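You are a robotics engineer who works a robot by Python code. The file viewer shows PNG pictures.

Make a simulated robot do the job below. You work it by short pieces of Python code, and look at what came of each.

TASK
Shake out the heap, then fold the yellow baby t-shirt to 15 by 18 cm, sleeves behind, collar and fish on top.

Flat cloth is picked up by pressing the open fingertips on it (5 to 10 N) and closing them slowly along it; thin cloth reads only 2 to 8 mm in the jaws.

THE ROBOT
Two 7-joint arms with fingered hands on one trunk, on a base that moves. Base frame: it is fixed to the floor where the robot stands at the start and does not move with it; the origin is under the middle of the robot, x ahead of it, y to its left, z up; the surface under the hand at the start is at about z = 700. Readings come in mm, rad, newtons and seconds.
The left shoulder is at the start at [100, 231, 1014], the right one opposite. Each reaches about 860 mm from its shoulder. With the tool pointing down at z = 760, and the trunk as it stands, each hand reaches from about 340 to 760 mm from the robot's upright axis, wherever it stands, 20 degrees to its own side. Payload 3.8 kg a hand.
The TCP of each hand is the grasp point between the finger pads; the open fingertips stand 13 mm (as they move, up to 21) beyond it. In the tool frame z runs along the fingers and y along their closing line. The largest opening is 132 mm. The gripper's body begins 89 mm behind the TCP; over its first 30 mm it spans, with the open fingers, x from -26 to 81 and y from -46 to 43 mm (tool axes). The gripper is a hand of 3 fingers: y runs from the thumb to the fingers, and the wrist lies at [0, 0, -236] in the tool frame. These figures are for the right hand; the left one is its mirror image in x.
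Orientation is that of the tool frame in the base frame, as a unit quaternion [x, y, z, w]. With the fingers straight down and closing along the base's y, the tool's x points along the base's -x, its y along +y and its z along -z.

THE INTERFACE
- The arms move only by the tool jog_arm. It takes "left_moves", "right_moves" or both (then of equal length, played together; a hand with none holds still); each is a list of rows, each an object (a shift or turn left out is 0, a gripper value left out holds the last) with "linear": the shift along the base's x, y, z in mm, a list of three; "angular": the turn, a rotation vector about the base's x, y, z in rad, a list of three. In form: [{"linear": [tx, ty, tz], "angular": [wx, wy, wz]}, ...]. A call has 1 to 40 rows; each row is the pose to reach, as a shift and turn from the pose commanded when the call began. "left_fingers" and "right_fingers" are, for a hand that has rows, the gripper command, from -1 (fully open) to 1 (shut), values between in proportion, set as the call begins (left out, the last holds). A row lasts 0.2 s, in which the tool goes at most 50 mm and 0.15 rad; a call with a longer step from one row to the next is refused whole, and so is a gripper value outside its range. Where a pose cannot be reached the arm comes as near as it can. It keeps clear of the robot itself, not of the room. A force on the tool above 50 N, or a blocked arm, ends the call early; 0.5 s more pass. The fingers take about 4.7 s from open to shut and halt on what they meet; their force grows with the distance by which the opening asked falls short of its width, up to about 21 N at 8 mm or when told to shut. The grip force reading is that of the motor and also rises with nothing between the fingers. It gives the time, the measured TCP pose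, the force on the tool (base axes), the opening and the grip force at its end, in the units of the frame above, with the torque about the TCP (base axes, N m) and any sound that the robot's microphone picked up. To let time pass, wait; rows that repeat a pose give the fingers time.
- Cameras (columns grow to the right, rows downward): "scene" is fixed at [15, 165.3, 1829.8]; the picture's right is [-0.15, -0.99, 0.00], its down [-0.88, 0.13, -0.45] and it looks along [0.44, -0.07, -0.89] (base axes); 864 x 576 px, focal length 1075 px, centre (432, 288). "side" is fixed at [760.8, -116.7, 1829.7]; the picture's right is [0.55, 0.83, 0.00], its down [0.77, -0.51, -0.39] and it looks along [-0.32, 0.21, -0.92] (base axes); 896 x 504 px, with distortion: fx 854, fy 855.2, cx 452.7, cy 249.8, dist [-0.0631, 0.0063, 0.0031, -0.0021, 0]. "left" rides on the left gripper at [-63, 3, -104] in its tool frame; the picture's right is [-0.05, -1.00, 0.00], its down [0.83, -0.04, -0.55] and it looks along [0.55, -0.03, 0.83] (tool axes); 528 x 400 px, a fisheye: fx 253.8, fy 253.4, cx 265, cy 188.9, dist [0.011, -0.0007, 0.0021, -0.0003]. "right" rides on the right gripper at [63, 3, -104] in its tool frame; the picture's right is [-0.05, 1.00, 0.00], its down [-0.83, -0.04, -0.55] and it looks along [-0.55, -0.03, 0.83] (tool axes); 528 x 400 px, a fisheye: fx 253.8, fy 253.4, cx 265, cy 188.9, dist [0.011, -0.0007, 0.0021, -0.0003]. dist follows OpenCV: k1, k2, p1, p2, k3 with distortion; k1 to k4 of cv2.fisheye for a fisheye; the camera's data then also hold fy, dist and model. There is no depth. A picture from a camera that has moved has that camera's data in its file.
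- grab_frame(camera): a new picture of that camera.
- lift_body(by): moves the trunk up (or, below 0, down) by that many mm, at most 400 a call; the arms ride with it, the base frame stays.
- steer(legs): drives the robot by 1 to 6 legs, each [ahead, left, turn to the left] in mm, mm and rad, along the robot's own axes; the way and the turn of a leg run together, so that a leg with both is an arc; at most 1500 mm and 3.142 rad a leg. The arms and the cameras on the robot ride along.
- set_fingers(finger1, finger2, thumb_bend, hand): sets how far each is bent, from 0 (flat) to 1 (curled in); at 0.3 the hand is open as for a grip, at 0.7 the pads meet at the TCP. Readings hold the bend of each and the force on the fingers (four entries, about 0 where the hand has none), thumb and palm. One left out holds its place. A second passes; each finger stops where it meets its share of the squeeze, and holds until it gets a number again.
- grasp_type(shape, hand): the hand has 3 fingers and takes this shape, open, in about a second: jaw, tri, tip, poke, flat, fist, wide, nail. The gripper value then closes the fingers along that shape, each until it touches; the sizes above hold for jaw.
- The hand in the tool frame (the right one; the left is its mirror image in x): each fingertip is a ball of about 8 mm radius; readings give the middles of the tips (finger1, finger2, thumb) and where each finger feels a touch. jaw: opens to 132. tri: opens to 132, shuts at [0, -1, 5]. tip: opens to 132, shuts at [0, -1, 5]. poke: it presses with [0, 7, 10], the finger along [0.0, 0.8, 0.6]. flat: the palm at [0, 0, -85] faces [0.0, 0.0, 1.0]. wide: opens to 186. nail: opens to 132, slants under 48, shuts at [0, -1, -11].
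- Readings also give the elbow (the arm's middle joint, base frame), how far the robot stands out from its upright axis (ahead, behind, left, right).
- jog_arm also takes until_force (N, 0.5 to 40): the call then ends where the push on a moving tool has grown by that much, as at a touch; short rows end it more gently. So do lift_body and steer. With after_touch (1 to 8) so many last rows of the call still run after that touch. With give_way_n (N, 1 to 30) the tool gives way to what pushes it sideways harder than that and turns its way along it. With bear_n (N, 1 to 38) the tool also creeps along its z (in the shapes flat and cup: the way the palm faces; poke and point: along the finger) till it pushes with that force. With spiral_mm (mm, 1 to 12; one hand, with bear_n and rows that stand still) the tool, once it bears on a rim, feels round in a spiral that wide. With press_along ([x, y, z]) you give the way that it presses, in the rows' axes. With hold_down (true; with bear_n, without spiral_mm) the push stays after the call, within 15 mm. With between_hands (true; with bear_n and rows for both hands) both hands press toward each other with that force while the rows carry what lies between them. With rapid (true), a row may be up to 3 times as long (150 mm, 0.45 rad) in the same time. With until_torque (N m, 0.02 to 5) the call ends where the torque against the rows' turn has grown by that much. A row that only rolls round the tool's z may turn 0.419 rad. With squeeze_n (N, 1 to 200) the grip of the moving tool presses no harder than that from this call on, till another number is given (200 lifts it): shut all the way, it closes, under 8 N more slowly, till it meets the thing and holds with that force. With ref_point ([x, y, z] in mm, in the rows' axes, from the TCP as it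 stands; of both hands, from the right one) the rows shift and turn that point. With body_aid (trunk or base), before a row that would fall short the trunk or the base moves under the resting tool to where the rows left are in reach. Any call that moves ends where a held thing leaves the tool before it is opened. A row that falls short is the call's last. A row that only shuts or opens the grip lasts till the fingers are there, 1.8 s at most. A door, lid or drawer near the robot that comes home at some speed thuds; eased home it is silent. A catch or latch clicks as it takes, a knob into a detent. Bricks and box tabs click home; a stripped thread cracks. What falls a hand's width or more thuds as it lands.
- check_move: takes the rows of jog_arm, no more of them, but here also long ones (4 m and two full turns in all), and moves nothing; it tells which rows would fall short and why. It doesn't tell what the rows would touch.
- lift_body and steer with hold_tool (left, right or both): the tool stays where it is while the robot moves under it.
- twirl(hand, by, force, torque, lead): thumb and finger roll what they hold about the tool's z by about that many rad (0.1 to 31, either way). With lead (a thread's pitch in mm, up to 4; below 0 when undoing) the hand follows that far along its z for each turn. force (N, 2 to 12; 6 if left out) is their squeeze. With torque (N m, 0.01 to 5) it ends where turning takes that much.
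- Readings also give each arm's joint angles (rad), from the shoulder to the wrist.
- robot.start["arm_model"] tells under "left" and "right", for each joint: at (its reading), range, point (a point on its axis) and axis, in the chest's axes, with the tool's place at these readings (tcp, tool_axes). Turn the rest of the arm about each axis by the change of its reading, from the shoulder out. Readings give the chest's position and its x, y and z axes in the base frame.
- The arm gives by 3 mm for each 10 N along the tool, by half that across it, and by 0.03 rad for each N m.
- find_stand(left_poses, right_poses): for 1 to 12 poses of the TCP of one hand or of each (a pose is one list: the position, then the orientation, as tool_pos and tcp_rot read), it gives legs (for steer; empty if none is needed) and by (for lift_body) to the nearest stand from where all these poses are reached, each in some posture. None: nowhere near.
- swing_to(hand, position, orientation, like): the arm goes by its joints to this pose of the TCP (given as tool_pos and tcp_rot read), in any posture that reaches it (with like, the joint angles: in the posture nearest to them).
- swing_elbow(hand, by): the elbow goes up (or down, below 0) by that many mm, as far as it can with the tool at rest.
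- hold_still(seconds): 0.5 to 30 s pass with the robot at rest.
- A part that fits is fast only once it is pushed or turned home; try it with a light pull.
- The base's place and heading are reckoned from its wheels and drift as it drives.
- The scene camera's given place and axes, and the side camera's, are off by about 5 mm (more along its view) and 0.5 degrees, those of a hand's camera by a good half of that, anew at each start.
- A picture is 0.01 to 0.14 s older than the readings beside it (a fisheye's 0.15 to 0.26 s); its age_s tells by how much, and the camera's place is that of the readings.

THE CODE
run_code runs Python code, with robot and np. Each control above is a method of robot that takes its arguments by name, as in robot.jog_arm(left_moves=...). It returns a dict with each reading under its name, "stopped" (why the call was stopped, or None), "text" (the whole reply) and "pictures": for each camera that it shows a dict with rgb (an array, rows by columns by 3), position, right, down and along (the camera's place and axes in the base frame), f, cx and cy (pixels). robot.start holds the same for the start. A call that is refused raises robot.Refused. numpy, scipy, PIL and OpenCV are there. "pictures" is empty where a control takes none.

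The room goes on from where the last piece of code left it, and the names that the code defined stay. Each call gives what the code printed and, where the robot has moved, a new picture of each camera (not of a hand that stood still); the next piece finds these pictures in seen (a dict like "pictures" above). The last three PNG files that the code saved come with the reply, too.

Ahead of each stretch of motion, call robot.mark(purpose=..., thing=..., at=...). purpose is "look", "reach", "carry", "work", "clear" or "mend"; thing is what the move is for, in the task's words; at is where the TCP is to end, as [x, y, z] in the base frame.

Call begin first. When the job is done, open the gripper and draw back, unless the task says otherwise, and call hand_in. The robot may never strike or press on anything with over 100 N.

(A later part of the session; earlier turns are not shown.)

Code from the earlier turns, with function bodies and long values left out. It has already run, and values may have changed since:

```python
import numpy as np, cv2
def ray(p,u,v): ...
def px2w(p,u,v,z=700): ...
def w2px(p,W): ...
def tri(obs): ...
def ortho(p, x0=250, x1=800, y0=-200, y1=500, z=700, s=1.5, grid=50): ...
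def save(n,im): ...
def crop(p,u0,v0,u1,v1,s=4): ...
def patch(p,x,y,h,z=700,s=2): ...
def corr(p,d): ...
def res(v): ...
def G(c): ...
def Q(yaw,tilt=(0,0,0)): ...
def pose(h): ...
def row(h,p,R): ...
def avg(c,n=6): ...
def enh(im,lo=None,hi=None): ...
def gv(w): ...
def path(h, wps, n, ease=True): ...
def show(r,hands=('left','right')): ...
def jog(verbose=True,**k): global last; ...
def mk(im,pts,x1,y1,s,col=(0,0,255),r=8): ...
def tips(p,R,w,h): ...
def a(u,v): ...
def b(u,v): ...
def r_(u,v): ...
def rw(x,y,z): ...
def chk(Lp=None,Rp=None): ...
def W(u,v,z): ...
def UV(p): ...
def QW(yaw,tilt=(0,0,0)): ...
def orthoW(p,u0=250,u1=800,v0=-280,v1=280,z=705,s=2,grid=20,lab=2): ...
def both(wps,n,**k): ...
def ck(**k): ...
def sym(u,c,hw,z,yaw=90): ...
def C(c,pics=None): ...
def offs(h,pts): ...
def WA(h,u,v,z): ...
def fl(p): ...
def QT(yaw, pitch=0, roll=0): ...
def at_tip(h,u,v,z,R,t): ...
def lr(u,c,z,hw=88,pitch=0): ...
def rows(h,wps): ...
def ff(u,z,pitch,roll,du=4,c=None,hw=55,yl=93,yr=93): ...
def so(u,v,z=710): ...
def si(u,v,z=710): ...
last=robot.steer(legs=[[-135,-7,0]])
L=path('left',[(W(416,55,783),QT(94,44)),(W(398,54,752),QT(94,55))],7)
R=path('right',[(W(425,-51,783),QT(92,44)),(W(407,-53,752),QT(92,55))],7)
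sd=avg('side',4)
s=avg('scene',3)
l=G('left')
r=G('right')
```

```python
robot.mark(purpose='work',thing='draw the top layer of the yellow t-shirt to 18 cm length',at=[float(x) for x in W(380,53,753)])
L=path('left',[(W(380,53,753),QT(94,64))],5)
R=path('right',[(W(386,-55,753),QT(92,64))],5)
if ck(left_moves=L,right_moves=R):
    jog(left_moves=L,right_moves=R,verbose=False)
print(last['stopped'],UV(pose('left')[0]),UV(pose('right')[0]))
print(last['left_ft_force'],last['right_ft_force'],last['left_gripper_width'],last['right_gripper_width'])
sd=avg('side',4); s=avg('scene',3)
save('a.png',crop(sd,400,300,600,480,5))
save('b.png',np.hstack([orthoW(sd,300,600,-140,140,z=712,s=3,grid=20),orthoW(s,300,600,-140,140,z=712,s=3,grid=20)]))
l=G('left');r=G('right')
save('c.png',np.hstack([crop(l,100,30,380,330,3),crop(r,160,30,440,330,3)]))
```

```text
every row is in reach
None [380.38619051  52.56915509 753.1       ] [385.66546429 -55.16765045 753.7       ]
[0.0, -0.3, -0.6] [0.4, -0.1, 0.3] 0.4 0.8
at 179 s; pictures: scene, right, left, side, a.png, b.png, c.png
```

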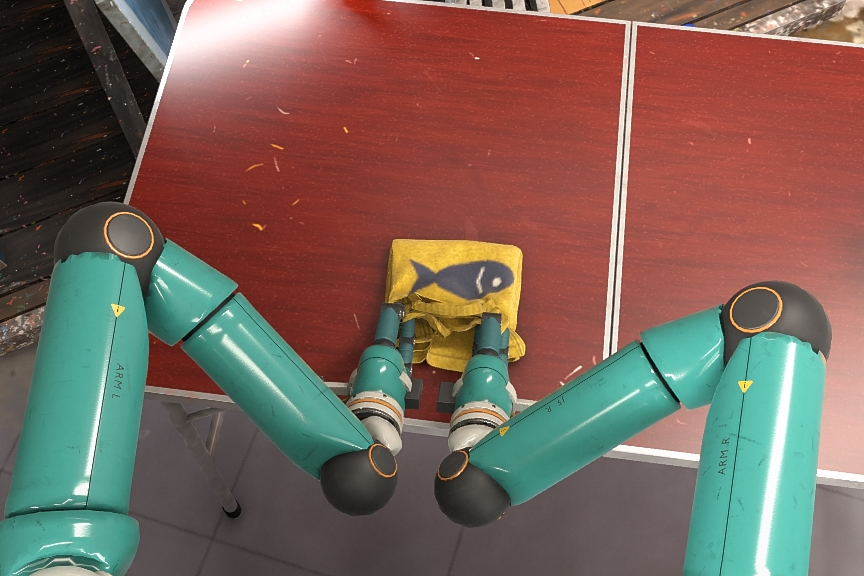

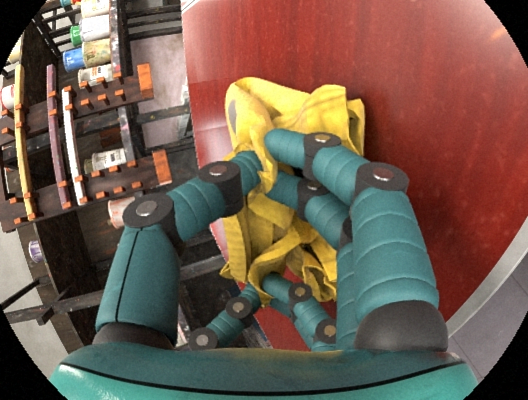

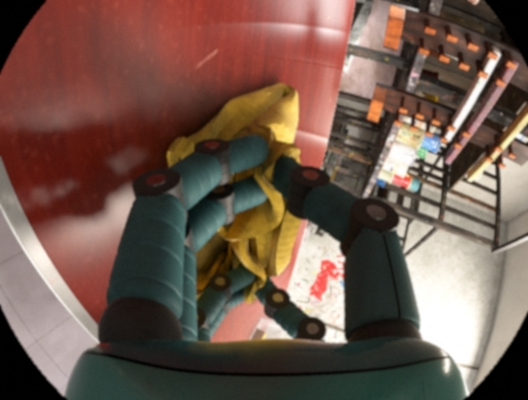

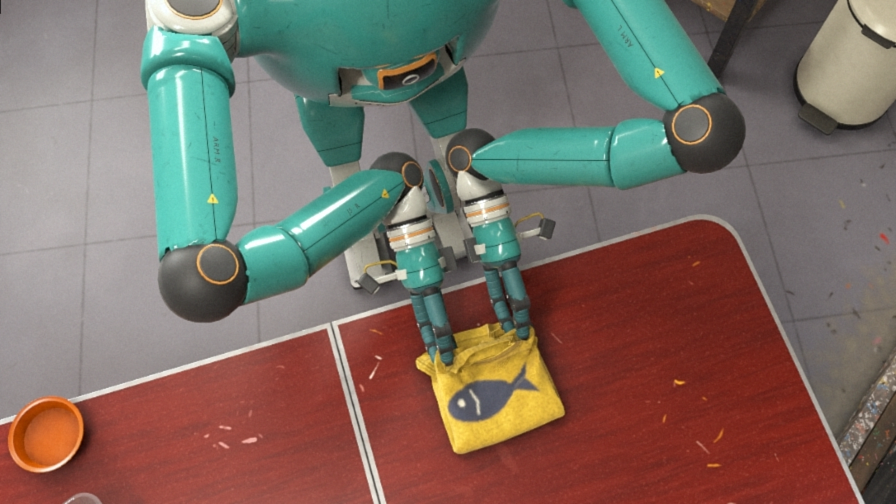

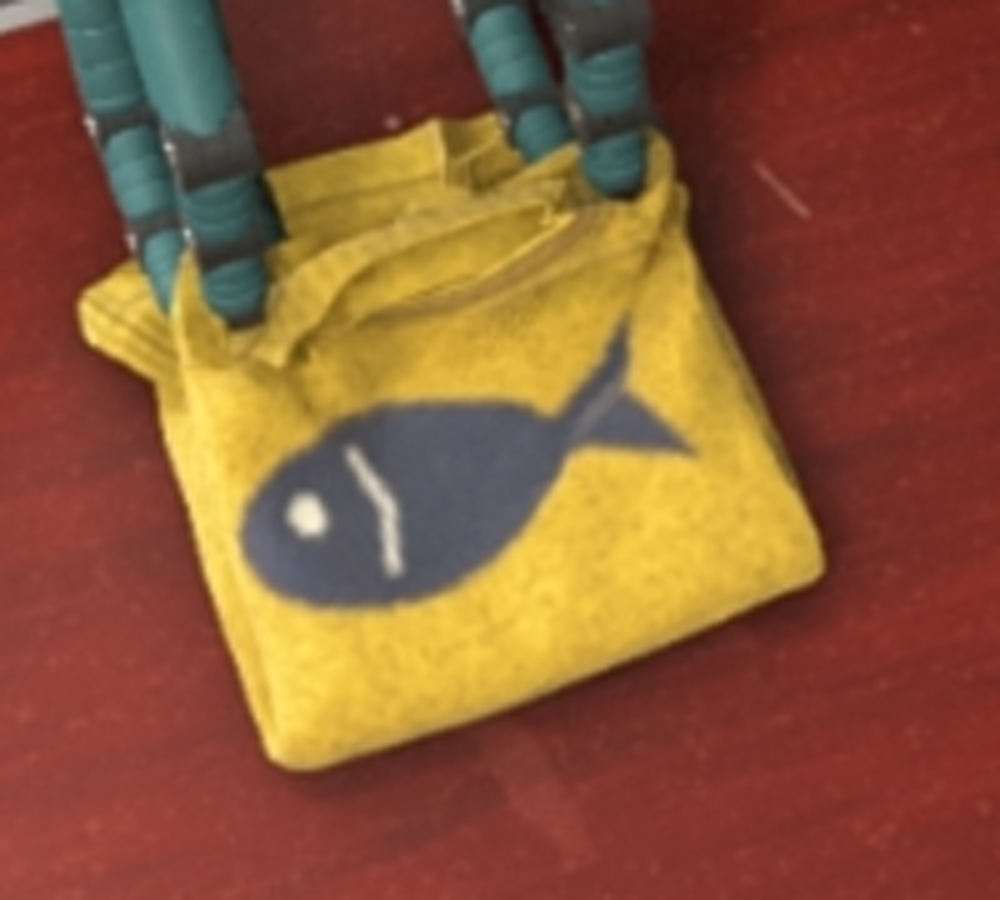

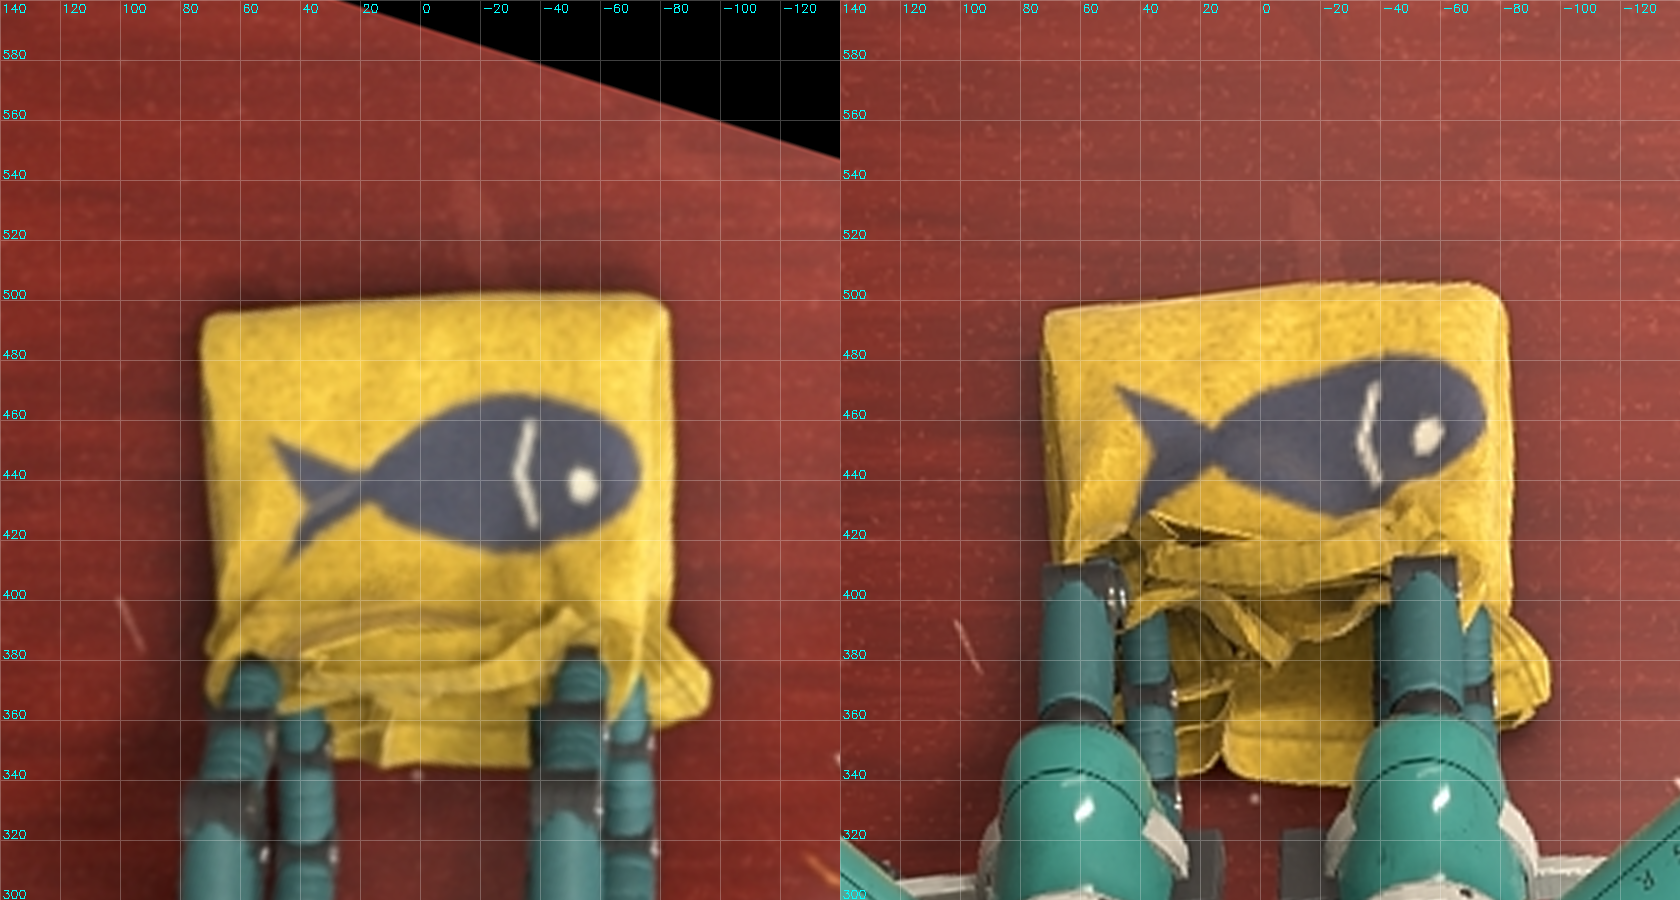

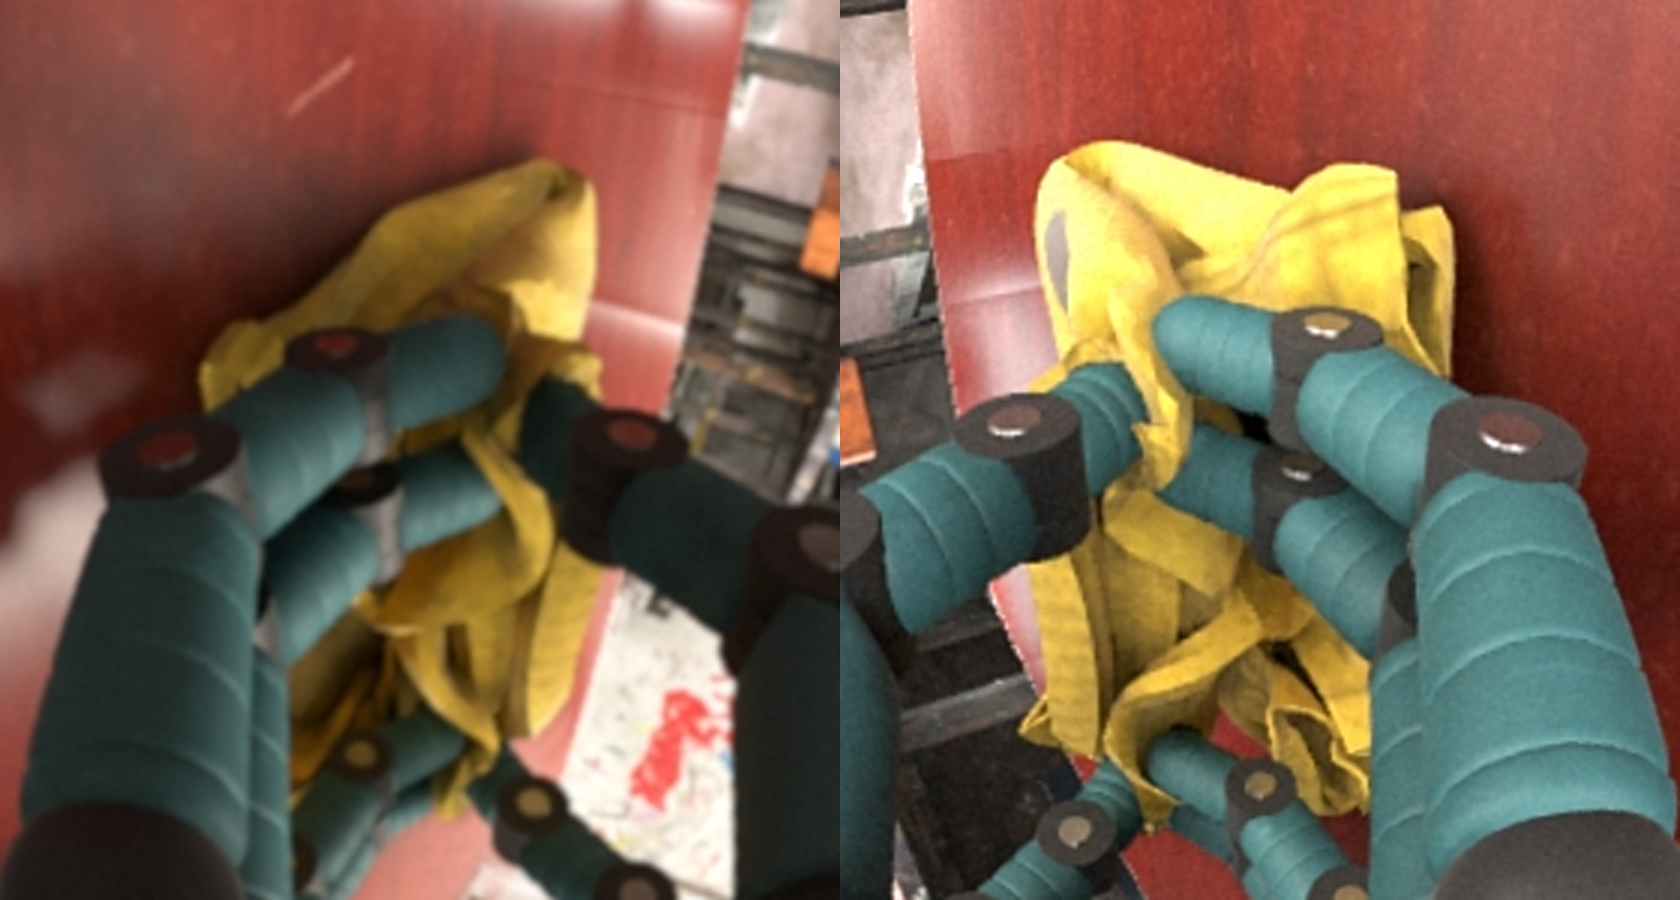

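```python
robot.mark(purpose='mend',thing='shift the cross fold of the yellow t-shirt so that it comes to 18 cm',at=[float(x) for x in W(414,52,820)])
L=path('left',[(W(404,53,789),QT(94,46)),(W(415,52,821),QT(94,34))],6)
R=path('right',[(W(409,-54,789),QT(92,46)),(W(419,-54,821),QT(92,34))],6)
if ck(left_moves=L,right_moves=R):
    jog(left_moves=L,right_moves=R,verbose=False)
print(last['stopped'],UV(pose('left')[0]),UV(pose('right')[0]))
print(last['left_ft_force'],last['right_ft_force'],last['left_gripper_width'],last['right_gripper_width'])
def look():
    global s,sd,l,r
    sd=avg('side',4); s=avg('scene',3)
    save('a.png',crop(sd,385,290,590,470,5))
    save('b.png',np.hstack([orthoW(sd,280,560,-140,140,z=712,s=3,grid=20),orthoW(s,280,560,-140,140,z=712,s=3,grid=20)]))
    l=G('left');r=G('right')
    save('c.png',np.hstack([crop(l,100,30,380,330,3),crop(r,160,30,440,330,3)]))
look()
```

```text
every row is in reach
None [414.57625983  51.99543041 821.1       ] [419.00006896 -53.49011321 820.7       ]
[0.3, -0.2, -0.5] [0.3, 0.1, 0.2] 0.2 0.6
at 181 s; pictures: scene, right, left, side, a.png, b.png, c.png
```

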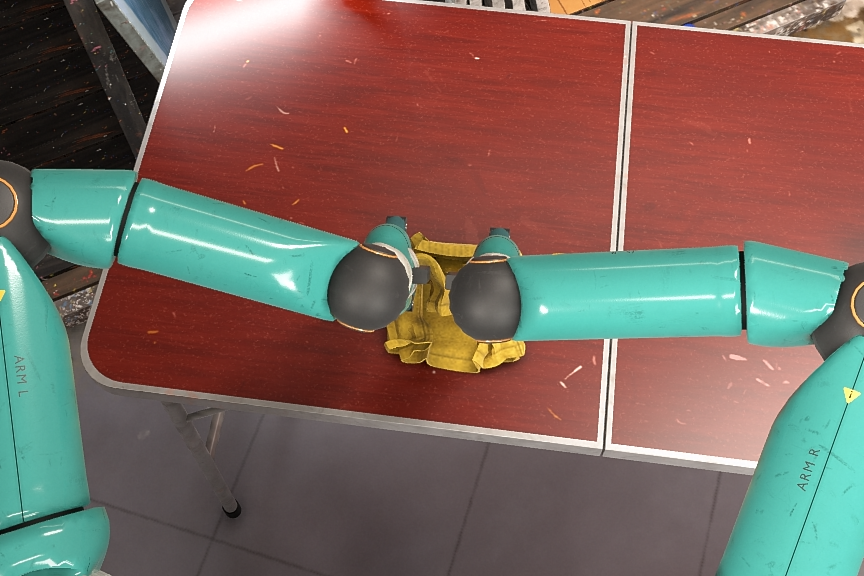

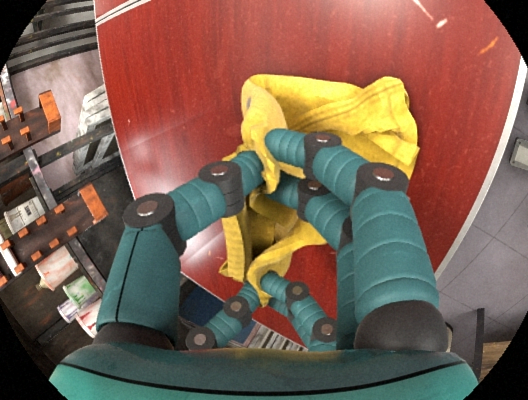

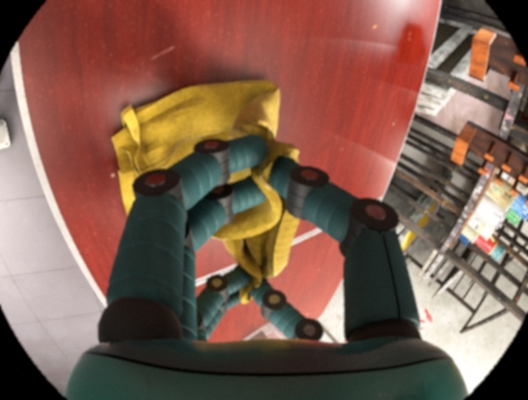

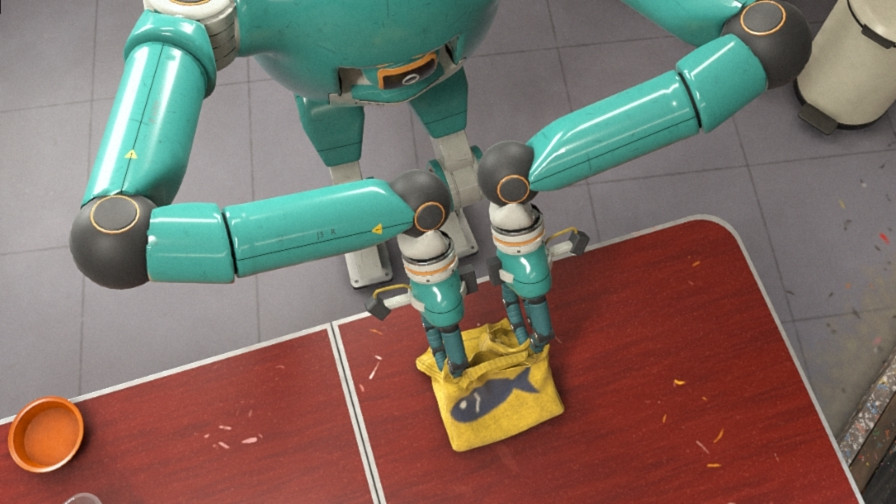

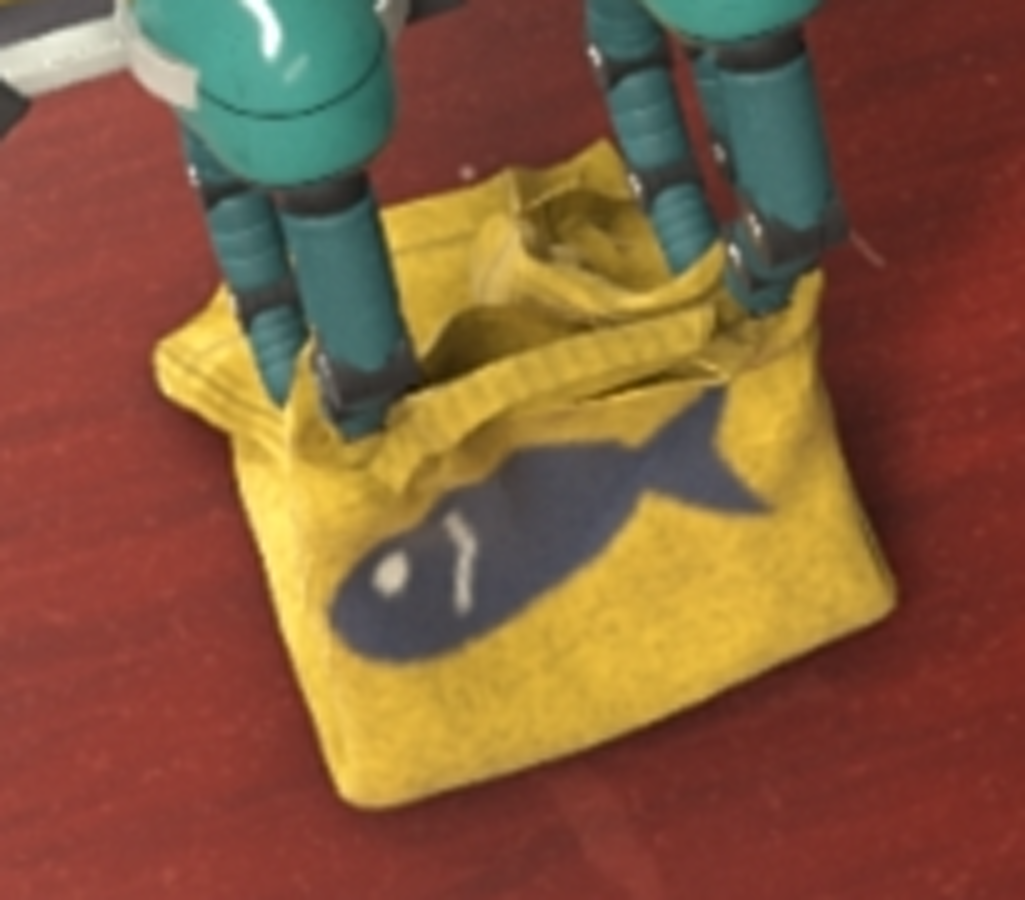

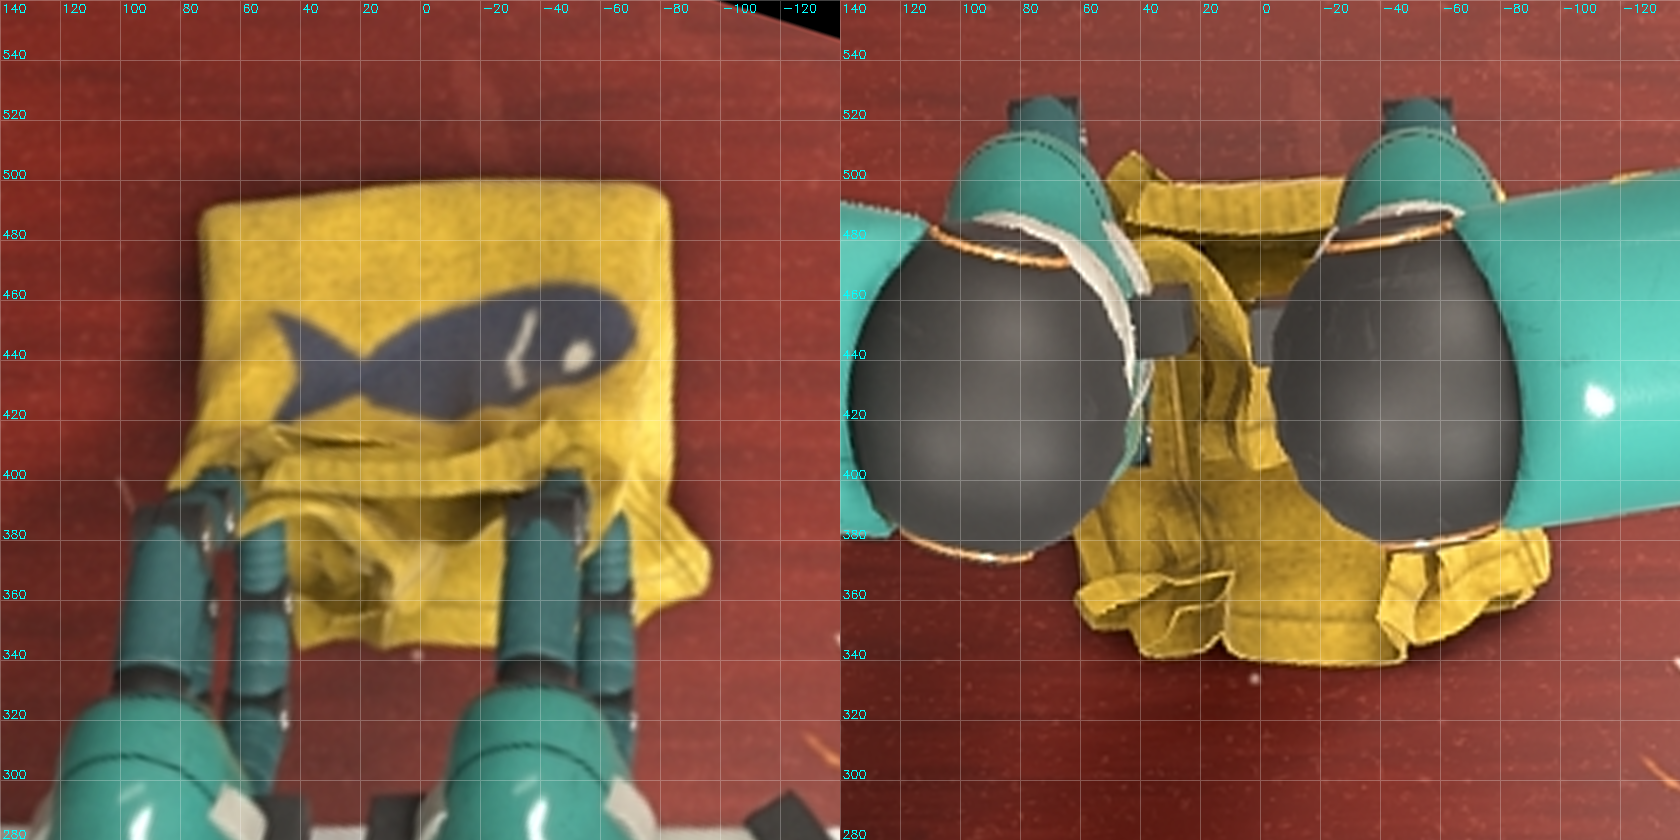

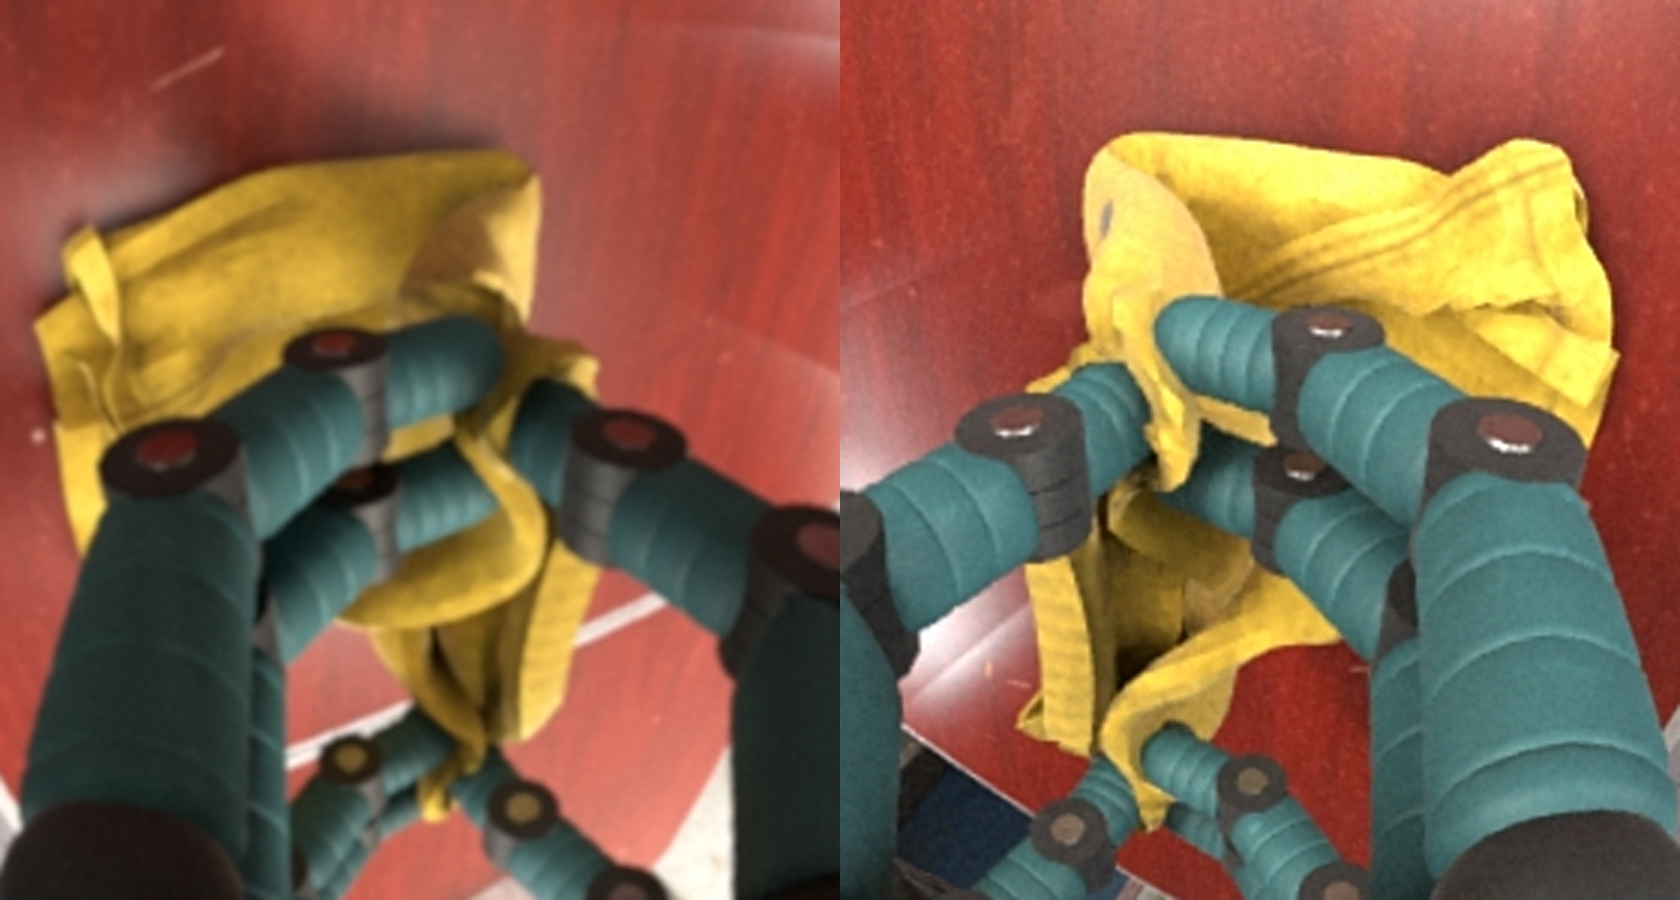

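```python
def sp(p,u,v,z=712):
    return w2px(p,W(u,v,z))
save('a.png',np.hstack([crop(l,200,50,320,150,7),crop(r,210,50,330,150,7)]))
for nm,pic,px,uv in [('R',r,(250,77),(496,-79)),('L',l,(274,85),(488,71))]:
    a=np.ravel(sp(sd,*uv))
    t=tri([(pic,*px),(sd,a[0],a[1])]); print(nm,t, UV(t[0] if isinstance(t,tuple) else t))
```

```text
R (array([603.35901941, -20.47642151, 721.63587124]), [array([-0. , -0.4]), array([ 0.3, -0.1])]) [497.4856268  -79.07291862 721.63587124]
L (array([636.87781013, 126.21924146, 716.49580038]), [array([-0.6,  1. ]), array([0.8, 0.1])]) [489.15886782  71.1728532  716.49580038]
at 181 s; pictures: a.png
```

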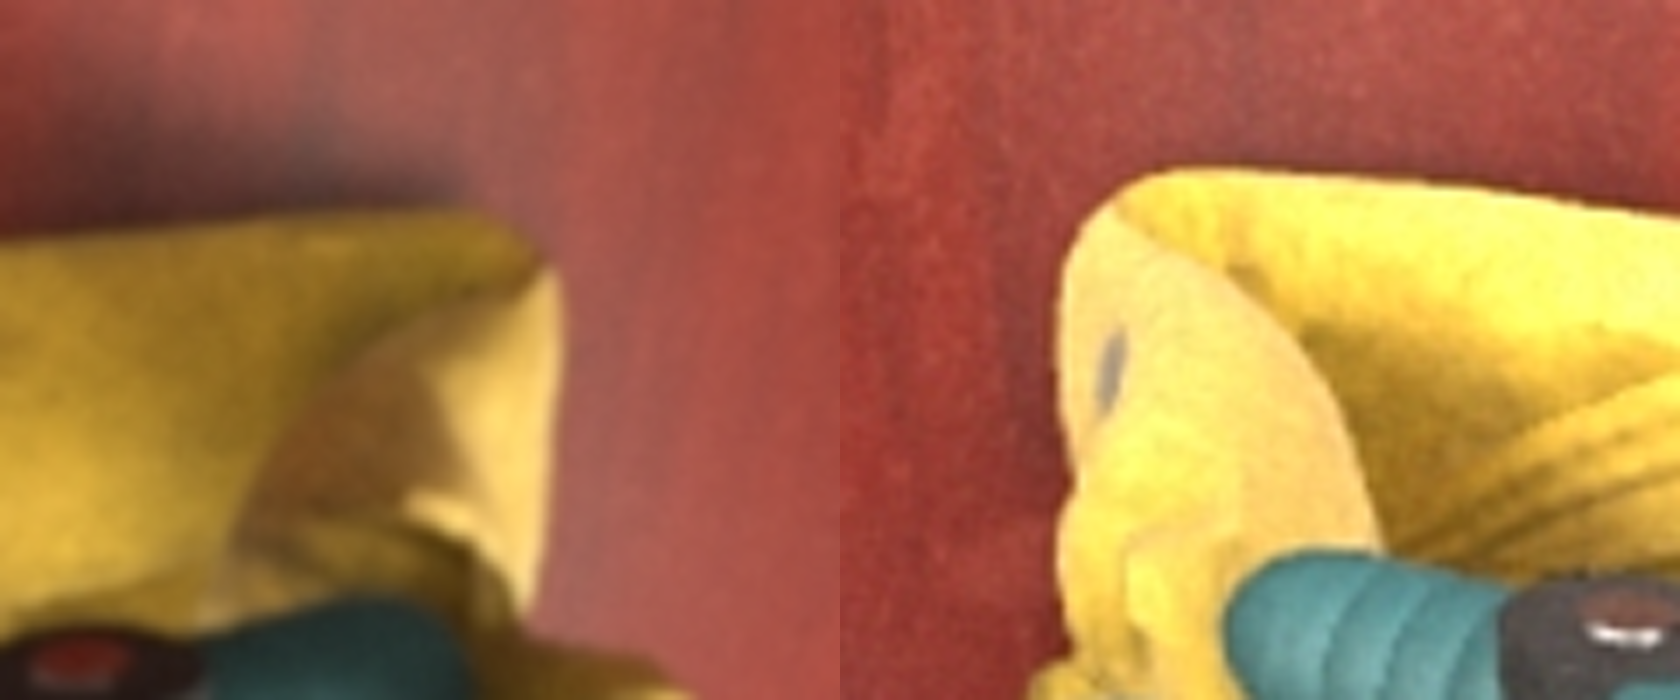

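```python
robot.mark(purpose='work',thing='lay the collar end of the yellow t-shirt down over the hem at 18 cm',at=[float(x) for x in W(358,50,753)])
L=path('left',[(W(416,52,842),QT(94,32)),(W(398,51,826),QT(94,40)),(W(378,51,798),QT(94,51))],8)
R=path('right',[(W(420,-54,842),QT(92,32)),(W(403,-55,826),QT(92,40)),(W(384,-56,798),QT(92,51))],8)
if ck(left_moves=L,right_moves=R):
    jog(left_moves=L,right_moves=R,verbose=False)
print(last['stopped'],UV(pose('left')[0]),UV(pose('right')[0]))
print(last['left_ft_force'],last['right_ft_force'],last['left_gripper_width'],last['right_gripper_width'])
look()
```

```text
every row is in reach
None [378.0520219   52.00200707 798.        ] [384.15664902 -56.43393497 797.6       ]
[0.1, -0.4, -0.4] [0.4, 0.1, 0.4] 0.2 0.6
at 183 s; pictures: scene, right, left, side, a.png, b.png, c.png
```

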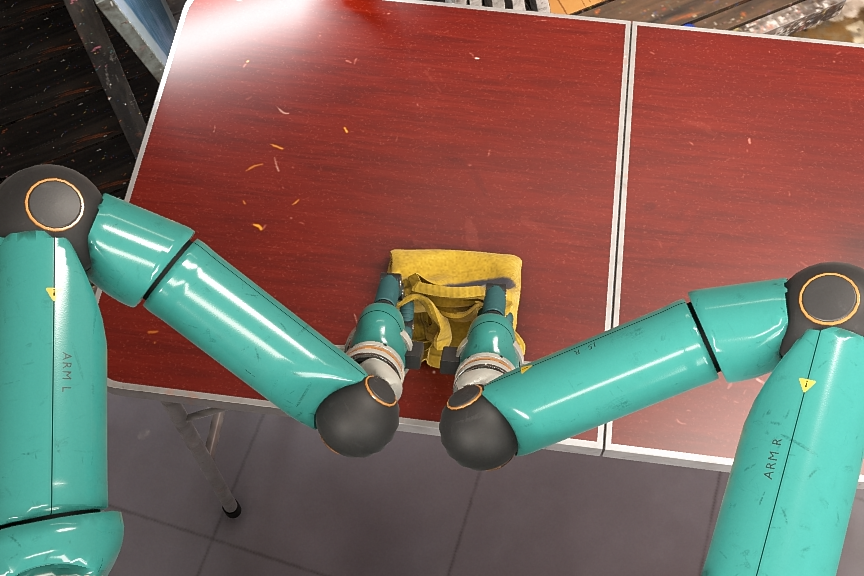

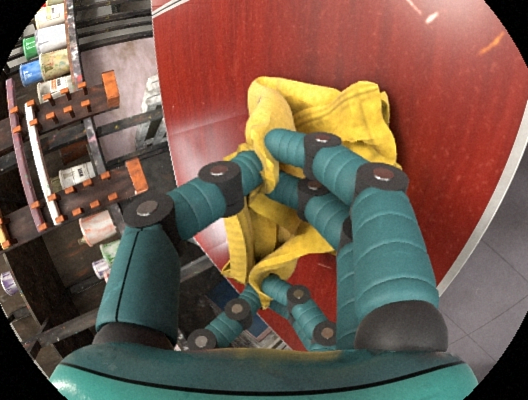

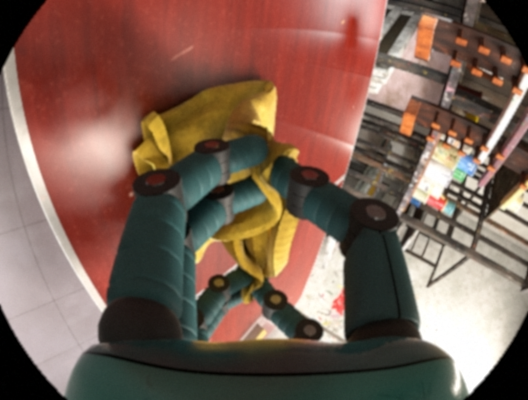

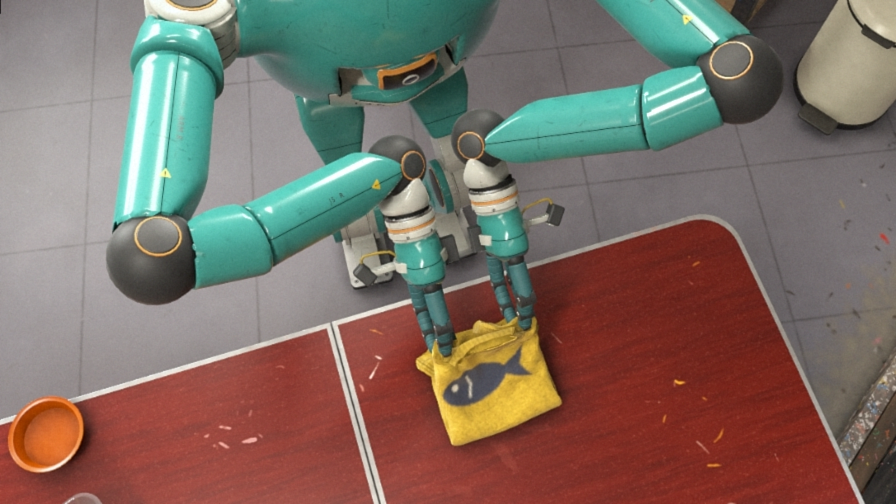

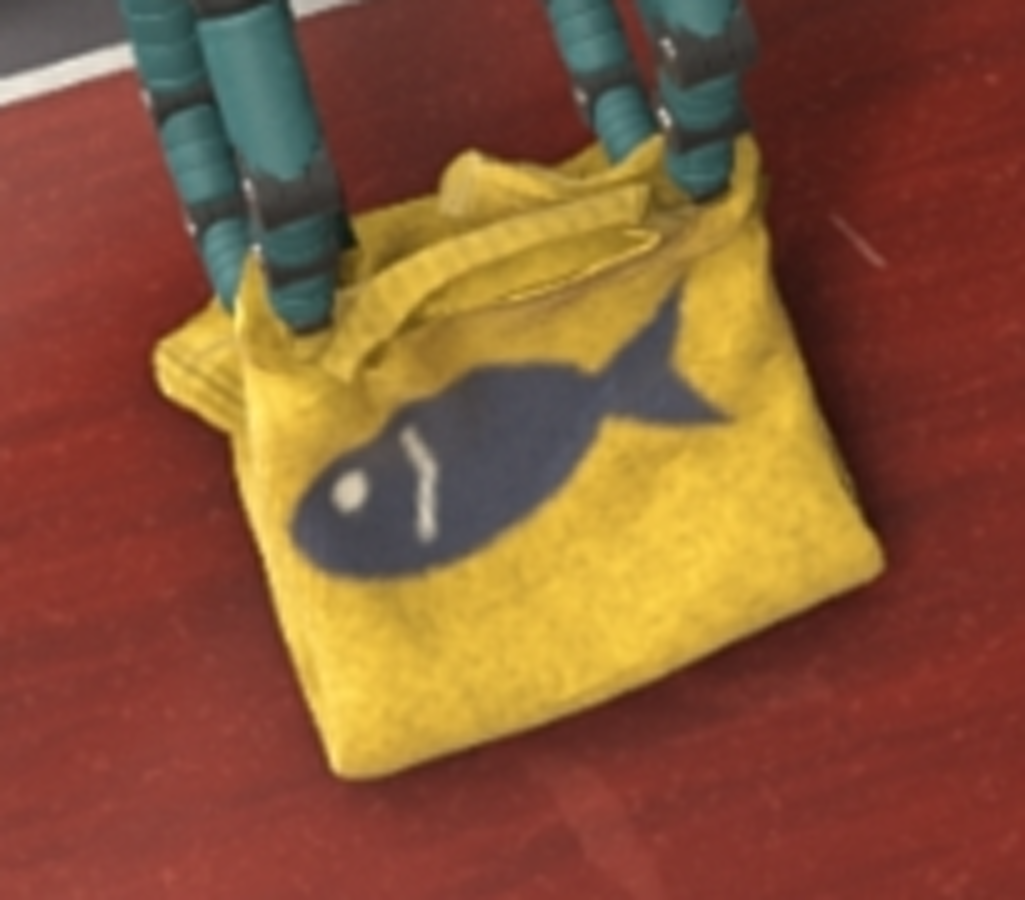

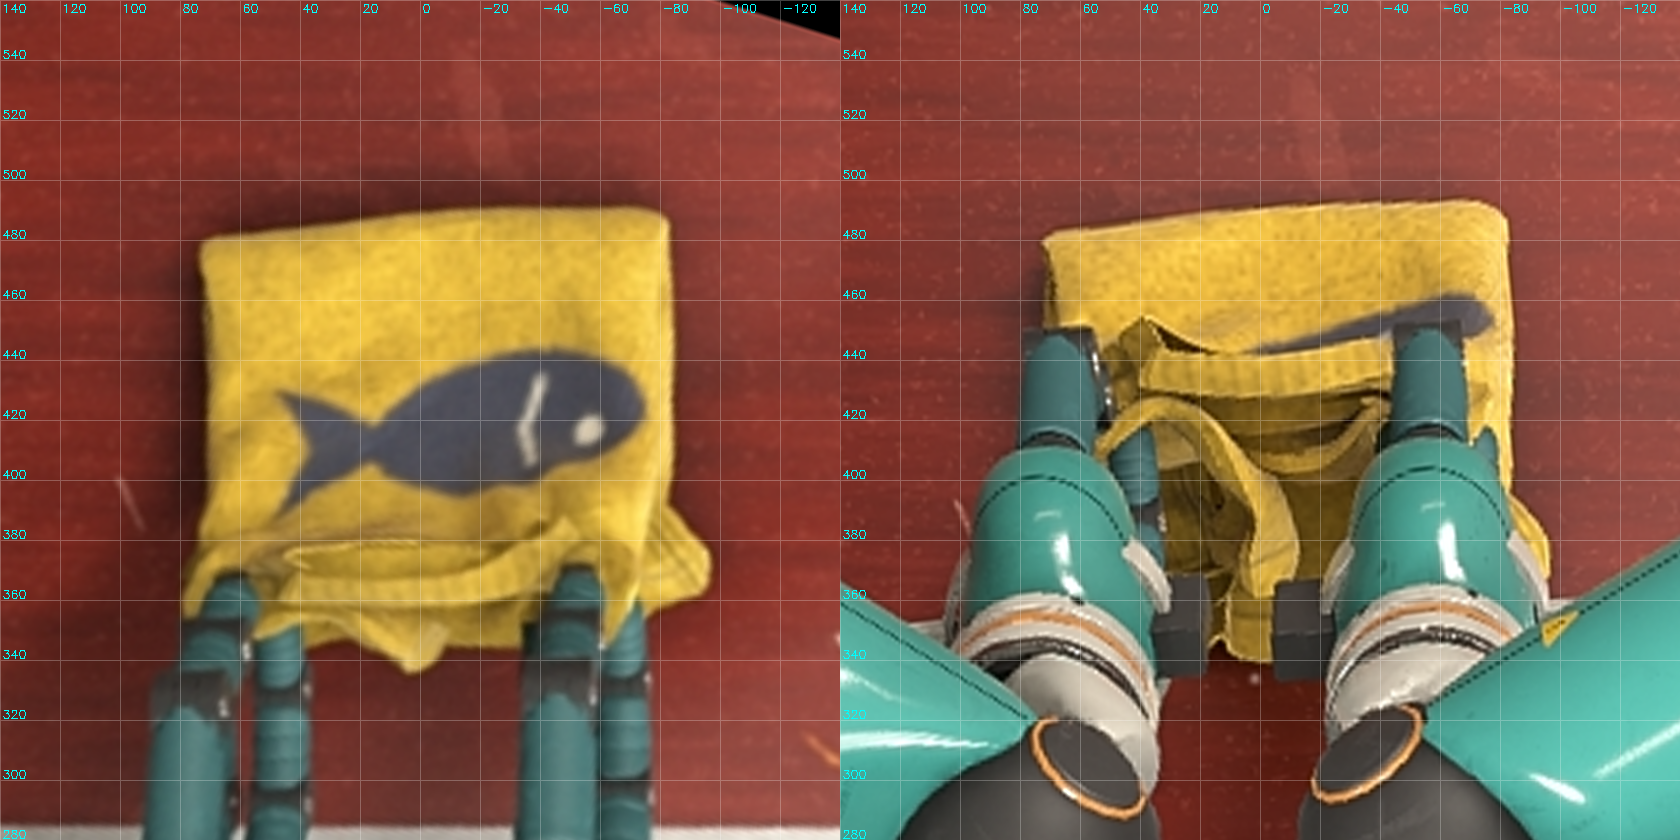

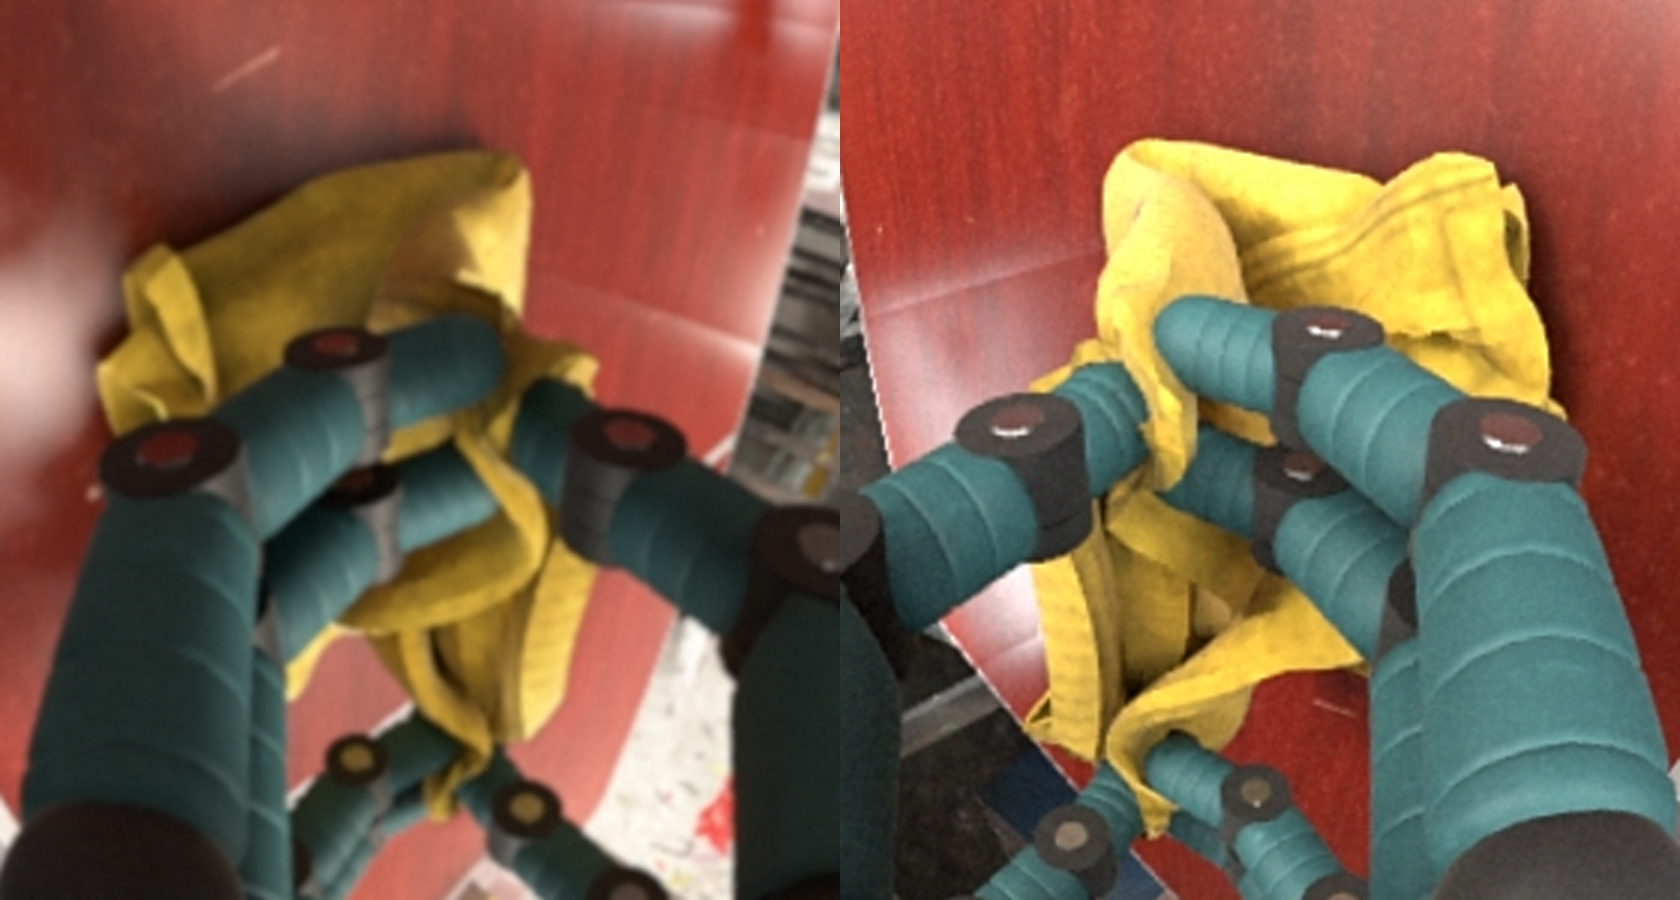

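```python
L=path('left',[(W(364,51,775),QT(94,58)),(W(355,51,752),QT(94,64))],5)
R=path('right',[(W(371,-57,775),QT(92,58)),(W(362,-58,752),QT(92,64))],5)
if ck(left_moves=L,right_moves=R):
    jog(left_moves=L,right_moves=R,verbose=False)
print(last['stopped'],UV(pose('left')[0]),UV(pose('right')[0]))
print(last['left_ft_force'],last['right_ft_force'],last['left_gripper_width'],last['right_gripper_width'])
look()
L=path('left',[(W(350,51,760),QT(94,64)),(W(300,60,765),QT(94,60)),(W(280,90,830),QT(94,45))],12)
R=path('right',[(W(357,-58,760),QT(92,64)),(W(305,-66,765),QT(92,60)),(W(285,-100,830),QT(92,45))],12)
ck(left_moves=L,right_moves=R)
```

```text
every row is in reach
None [355.04649629  50.58928217 751.8       ] [362.09898    -57.88625642 752.        ]
[0.2, -0.2, -0.3] [0.3, 0.2, 0.6] 0.2 0.6
left hand would fall short: row 6, 7, 8, 9, 10, 11, 12 (row 6: joint 4, 7 at its end (1 is at the shoulder); short by 9.0 mm and 0.035 rad; the last pose is in reach with the trunk moved by 100.0 mm; with body_aid the robot looks for a place from which the rows are in reach)
right hand would fall short: row 6, 7, 8, 9, 10, 11, 12 (row 6: joint 4 at its end (1 is at the shoulder); short by 6.0 mm and 0.017 rad; the last pose is in reach with the trunk moved by 100.0 mm; with body_aid the robot looks for a place from which the rows are in reach)
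at 185 s; pictures: scene, right, left, side, a.png, b.png, c.png
```

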